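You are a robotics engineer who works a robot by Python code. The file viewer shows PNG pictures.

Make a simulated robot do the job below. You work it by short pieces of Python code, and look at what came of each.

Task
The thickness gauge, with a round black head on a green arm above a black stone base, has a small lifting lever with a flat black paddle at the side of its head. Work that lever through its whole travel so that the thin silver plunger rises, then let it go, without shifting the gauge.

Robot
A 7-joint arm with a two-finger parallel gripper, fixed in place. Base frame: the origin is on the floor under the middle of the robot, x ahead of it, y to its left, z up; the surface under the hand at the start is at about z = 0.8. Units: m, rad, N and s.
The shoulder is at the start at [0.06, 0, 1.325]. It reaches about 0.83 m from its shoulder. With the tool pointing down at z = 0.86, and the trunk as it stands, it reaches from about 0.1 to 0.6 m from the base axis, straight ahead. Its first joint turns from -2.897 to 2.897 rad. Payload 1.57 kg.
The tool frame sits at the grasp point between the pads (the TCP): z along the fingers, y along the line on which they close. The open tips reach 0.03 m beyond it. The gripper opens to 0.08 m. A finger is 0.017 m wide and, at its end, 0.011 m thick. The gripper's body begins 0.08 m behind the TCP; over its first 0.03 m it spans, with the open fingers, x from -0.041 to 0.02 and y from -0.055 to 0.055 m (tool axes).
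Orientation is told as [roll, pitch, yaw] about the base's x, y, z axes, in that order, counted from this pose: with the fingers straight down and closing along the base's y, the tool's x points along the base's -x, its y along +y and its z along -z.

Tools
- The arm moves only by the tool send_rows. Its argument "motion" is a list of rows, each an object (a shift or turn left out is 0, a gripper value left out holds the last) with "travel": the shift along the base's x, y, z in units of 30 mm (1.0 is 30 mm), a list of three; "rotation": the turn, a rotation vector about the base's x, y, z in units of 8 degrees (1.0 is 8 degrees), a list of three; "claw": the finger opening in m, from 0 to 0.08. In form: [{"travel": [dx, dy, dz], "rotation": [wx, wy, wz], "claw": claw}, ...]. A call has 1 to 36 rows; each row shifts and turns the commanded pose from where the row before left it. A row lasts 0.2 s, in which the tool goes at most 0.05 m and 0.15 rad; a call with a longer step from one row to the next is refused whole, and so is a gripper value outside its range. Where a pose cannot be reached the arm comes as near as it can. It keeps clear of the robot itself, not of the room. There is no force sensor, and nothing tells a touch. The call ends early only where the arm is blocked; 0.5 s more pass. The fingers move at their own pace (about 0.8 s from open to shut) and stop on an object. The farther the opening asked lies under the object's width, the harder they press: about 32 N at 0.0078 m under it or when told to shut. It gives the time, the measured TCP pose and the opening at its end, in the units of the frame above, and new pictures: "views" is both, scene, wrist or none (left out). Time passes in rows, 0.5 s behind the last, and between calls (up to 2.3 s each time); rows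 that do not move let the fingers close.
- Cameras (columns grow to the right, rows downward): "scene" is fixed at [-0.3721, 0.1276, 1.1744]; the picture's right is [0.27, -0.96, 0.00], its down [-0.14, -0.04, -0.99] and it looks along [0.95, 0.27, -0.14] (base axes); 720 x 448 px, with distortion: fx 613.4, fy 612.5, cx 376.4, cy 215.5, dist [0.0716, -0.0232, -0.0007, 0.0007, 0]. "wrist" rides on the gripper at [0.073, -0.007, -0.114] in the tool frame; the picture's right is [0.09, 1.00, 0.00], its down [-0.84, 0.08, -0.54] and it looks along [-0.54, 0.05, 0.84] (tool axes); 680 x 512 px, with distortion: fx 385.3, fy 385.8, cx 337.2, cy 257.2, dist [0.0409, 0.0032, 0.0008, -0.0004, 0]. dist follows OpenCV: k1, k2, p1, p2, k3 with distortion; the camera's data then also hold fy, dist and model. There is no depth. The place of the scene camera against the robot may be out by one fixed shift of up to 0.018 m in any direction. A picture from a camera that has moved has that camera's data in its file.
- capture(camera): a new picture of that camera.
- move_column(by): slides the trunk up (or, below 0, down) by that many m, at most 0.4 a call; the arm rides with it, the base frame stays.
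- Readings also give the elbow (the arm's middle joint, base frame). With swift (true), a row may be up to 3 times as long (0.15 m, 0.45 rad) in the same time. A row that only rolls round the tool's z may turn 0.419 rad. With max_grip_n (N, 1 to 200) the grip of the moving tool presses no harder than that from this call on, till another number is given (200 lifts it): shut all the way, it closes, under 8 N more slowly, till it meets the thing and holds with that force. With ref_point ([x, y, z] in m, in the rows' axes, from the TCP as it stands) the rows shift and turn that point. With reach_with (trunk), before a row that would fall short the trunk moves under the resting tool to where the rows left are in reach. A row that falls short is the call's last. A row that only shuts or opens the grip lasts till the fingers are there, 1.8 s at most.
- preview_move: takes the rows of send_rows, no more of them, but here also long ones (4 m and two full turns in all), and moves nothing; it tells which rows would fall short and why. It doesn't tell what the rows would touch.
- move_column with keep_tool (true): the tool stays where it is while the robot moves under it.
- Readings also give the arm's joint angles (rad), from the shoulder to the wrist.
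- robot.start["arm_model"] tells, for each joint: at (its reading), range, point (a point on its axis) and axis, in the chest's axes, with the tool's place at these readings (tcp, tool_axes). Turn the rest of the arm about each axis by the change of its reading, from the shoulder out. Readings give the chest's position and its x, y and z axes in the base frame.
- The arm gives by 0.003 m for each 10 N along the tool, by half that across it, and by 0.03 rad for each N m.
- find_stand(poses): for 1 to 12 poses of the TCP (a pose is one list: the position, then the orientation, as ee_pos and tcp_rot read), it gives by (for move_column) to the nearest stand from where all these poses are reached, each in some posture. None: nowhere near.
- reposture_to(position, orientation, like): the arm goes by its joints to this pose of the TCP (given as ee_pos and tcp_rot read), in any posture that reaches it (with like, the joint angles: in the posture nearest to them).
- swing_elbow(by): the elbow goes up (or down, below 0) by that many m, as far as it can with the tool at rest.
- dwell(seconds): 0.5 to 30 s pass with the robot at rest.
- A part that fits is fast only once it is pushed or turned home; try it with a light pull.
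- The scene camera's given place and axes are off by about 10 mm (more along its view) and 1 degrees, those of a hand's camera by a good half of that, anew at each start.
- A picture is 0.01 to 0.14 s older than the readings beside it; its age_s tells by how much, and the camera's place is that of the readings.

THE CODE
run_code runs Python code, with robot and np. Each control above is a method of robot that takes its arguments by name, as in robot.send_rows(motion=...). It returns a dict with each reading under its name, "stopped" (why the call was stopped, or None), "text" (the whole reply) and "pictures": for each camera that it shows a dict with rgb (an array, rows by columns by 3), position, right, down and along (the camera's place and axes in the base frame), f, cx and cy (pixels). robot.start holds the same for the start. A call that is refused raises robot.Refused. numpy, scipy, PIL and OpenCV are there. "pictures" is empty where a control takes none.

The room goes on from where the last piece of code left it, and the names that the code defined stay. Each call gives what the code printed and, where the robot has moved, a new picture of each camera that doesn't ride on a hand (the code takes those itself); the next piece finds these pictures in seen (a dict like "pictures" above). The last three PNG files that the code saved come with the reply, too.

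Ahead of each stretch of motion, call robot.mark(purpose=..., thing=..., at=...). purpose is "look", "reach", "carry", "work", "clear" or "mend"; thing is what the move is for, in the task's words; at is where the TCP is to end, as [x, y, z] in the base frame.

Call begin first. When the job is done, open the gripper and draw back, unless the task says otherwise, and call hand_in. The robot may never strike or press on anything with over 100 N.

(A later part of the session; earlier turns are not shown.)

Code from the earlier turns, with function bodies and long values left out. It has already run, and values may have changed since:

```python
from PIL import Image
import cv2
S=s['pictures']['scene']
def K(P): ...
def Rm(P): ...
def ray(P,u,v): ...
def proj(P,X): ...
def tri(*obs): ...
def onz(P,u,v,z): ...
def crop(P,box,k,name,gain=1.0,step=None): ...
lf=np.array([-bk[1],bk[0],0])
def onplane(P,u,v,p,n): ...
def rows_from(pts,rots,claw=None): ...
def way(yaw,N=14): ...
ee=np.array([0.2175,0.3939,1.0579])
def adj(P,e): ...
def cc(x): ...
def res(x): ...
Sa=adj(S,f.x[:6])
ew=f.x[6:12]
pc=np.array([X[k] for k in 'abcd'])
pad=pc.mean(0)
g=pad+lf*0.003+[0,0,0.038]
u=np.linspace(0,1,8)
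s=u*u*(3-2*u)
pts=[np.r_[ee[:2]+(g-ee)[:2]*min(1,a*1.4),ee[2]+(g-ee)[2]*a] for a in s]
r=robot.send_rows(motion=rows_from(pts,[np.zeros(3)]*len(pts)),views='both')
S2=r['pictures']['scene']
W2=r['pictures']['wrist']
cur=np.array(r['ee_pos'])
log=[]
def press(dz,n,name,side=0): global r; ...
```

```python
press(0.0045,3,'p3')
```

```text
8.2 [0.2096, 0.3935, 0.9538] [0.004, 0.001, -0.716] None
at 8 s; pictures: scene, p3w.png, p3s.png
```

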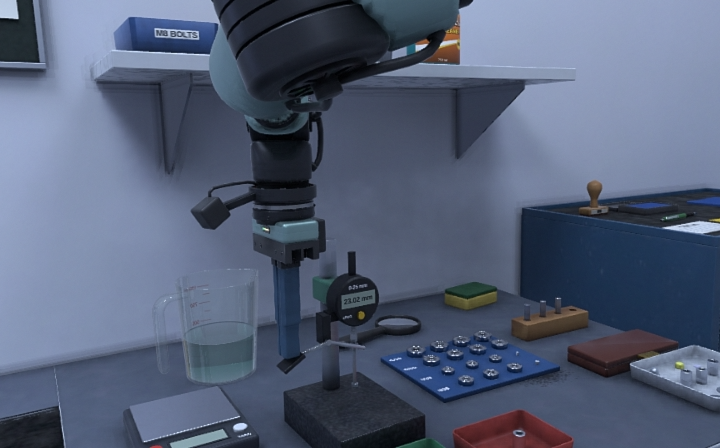

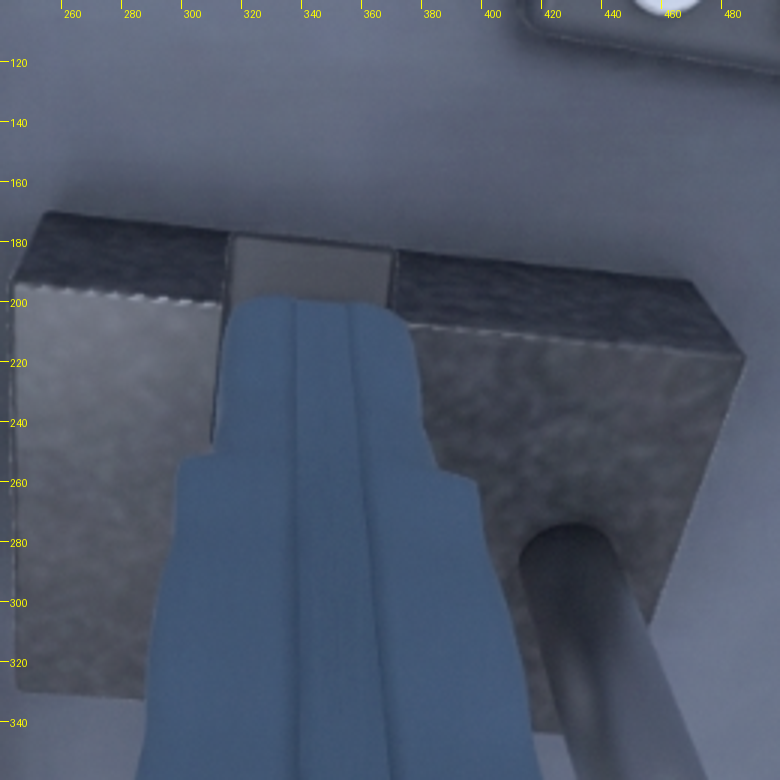

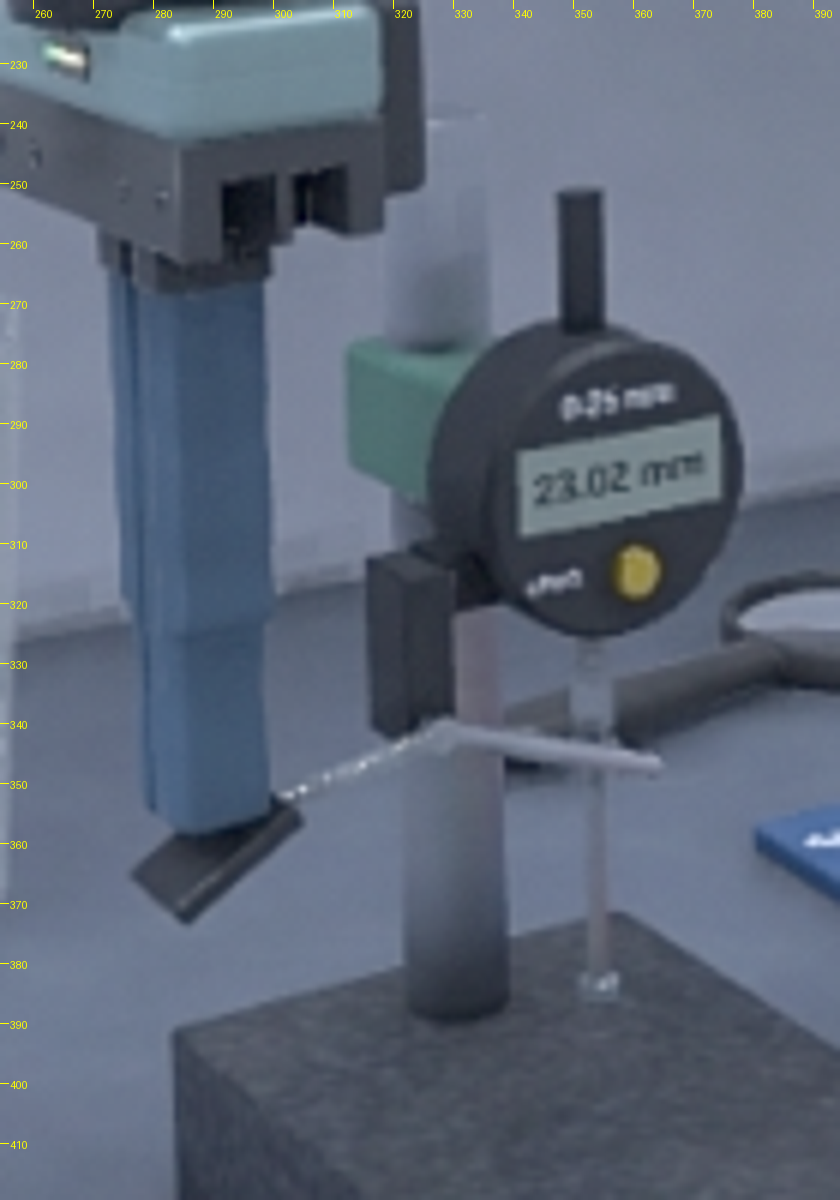

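```python
press(0.0012,2,'p4')
def shift(A,B,box):
    a=cv2.cvtColor(A['rgb'],cv2.COLOR_RGB2GRAY)[box[1]:box[3],box[0]:box[2]].astype(np.float32);b=cv2.cvtColor(B['rgb'],cv2.COLOR_RGB2GRAY)[box[1]:box[3],box[0]:box[2]].astype(np.float32)
    M=np.eye(2,3,dtype=np.float32); _,M=cv2.findTransformECC(a,b,M,cv2.MOTION_TRANSLATION); return M[:,2]
for L in log: print(shift(S,L[1],(342,245,385,288)),shift(S,L[1],(278,392,430,436)))
```

```text
8.7 [0.2096, 0.3935, 0.9537] [0.002, 0.001, -0.716] None
[-0.0359  0.0639] [0.2256 0.3605]
[-0.0395  0.0498] [0.2307 0.1851]
[-0.048   0.0314] [0.2386 0.2055]
[-0.0538  0.0513] [0.2494 0.1965]
at 9 s; pictures: scene, p4w.png, p4s.png
```

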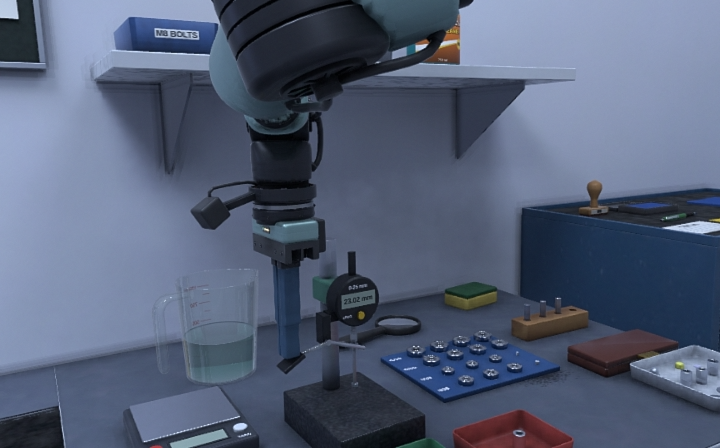

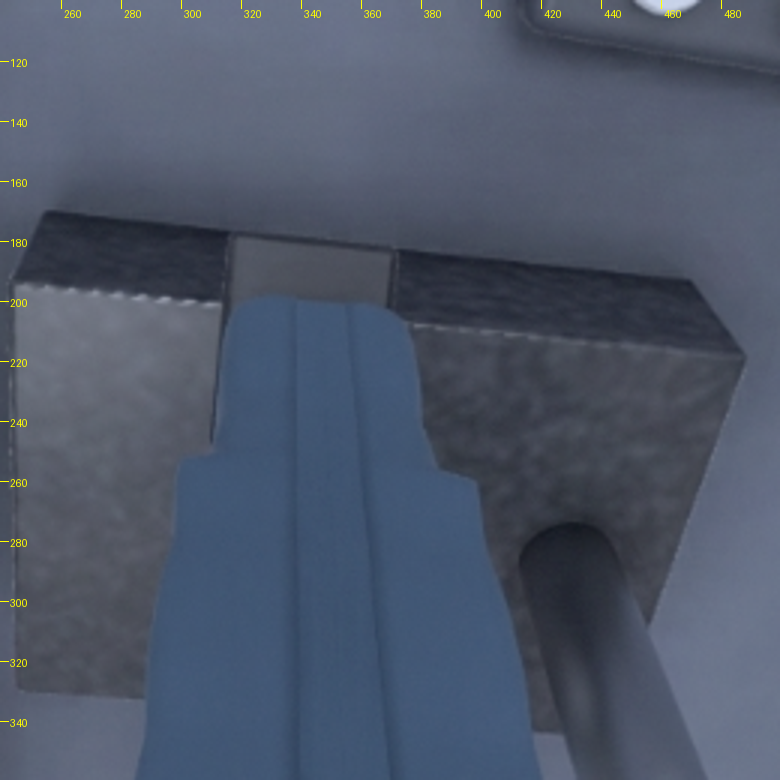

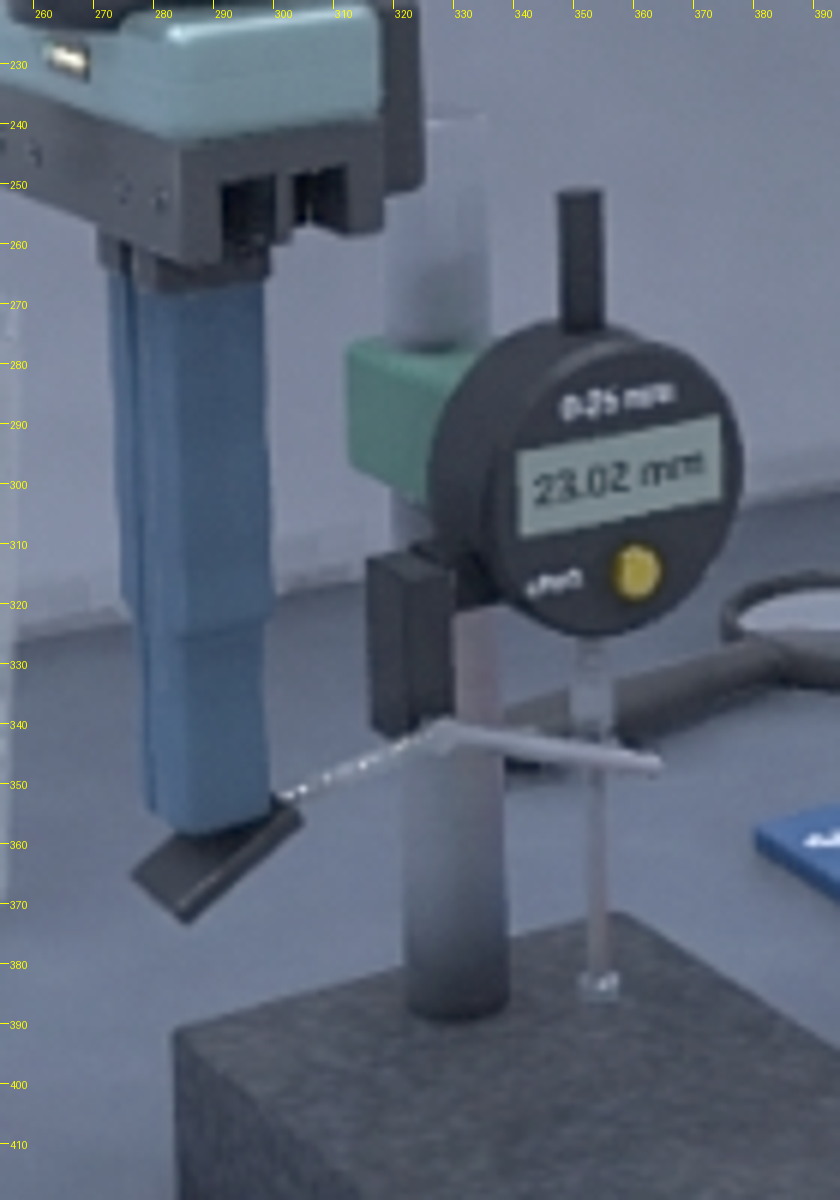

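```python
cur=np.array(r['ee_pos'])
up=[0.003,0.004,0.005,0.005,0.005,0.005,0.006,0.009,0.015,0.022,0.026,0.024,0.015,0.006]
robot.mark(purpose='clear',thing="lifting lever of the thickness gauge",at=[0.2097,0.3928,0.949+sum(up)])
m=[{'travel':[0,0,d/0.03],'claw':(0.0 if i<9 else 0.08)} for i,d in enumerate(up)]
r=robot.send_rows(motion=m,views='both');print(r['text'])
S5=robot.capture(camera='scene')['pictures']['scene']
crop(S5,(255,220,435,448),5,'s5c.png',1.5,10)
Image.fromarray(r['pictures']['wrist']['rgb']).save('w5.png')
print('head',shift(S,S5,(342,245,385,288)),'base',shift(S,S5,(278,392,430,436)),'paddle',shift(S,S5,(268,326,325,352)))
```

```text
time: 11.9
ee_pos: [0.2081, 0.3923, 1.1008]
tcp_rot: [-0.001, -0.005, -0.716]
finger_gap: 0.08
joint angles: [-2.107, 1.454, 1.482, 1.799, -1.48, -1.679, 1.031]
elbow: [-0.0672, 0.2729, 1.2944]
joints allow a turn about the tool's z of: [1.92, -4.014]
trunk travel left (down, up): [-0.7, 0.29]
chest position: [-0.0004, 0.0001, 1.3265]
chest axes: [[1.0, 0.0, 0.0], [0.0, 1.0, 0.0], [0.0, 0.0, 1.0]]
head [-0.0358  0.0484] base [ 0.1431 -0.0357] paddle [-0.0679 -0.0333]
at 12 s; pictures: scene, s5c.png, w5.png
```

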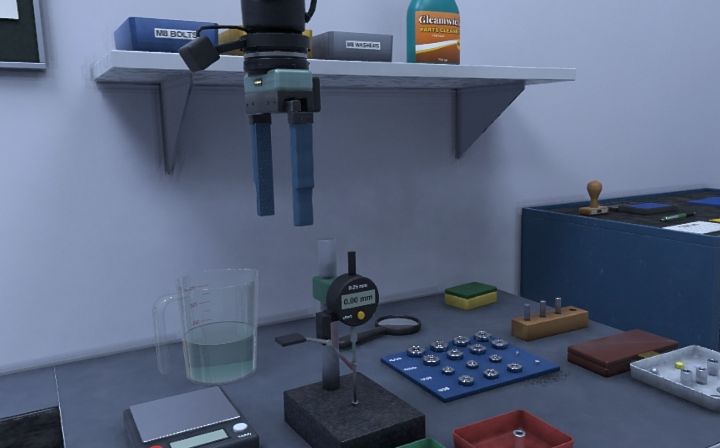

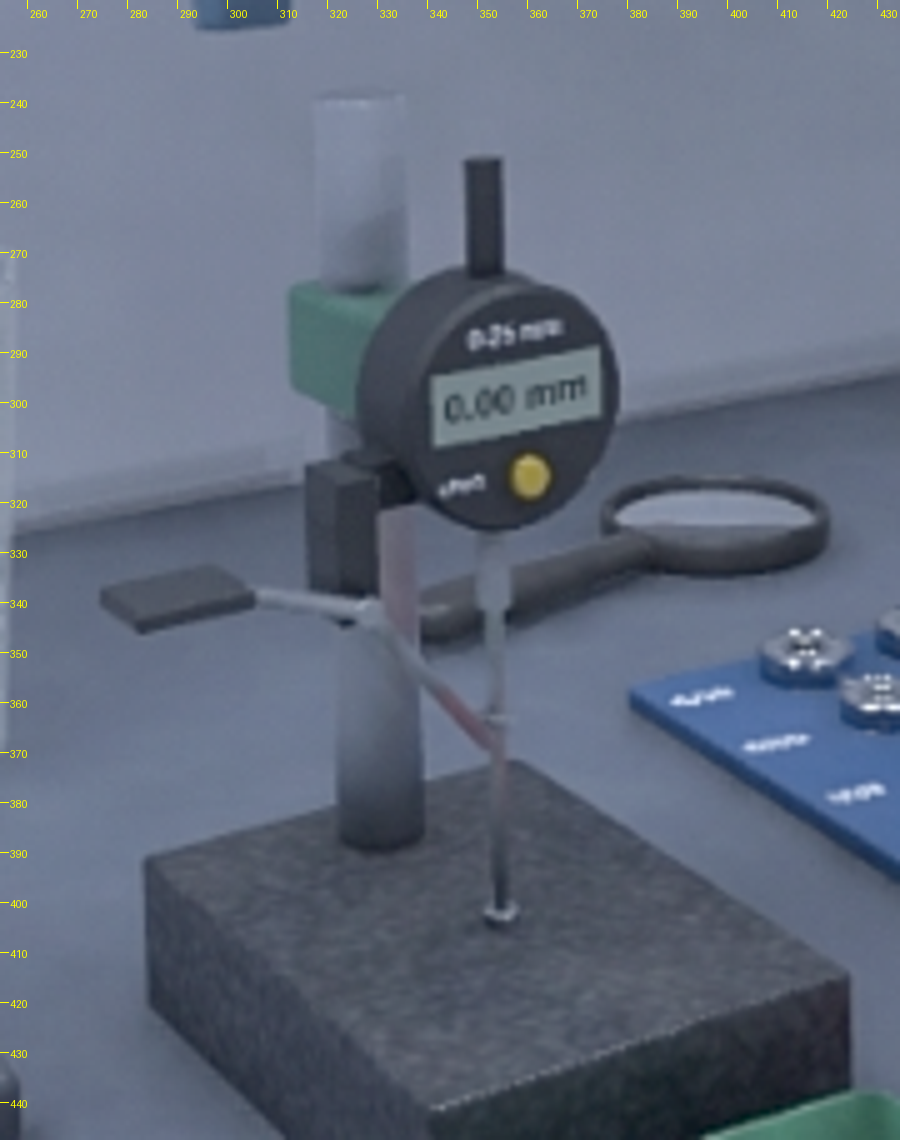

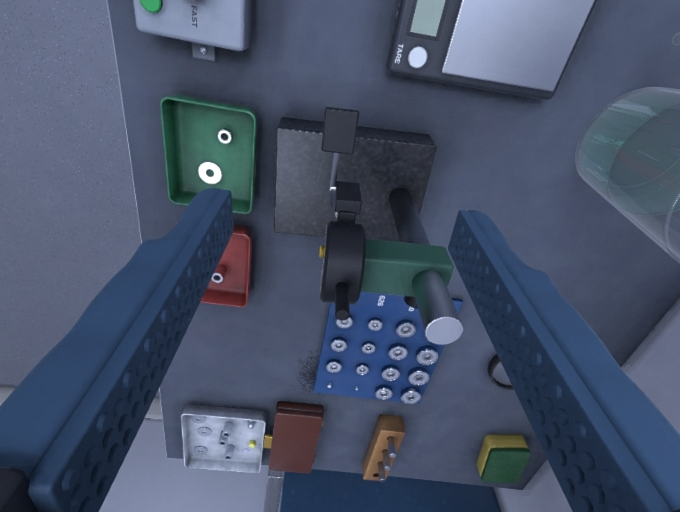

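Request:
hand_in()

```text
Handed in.
```

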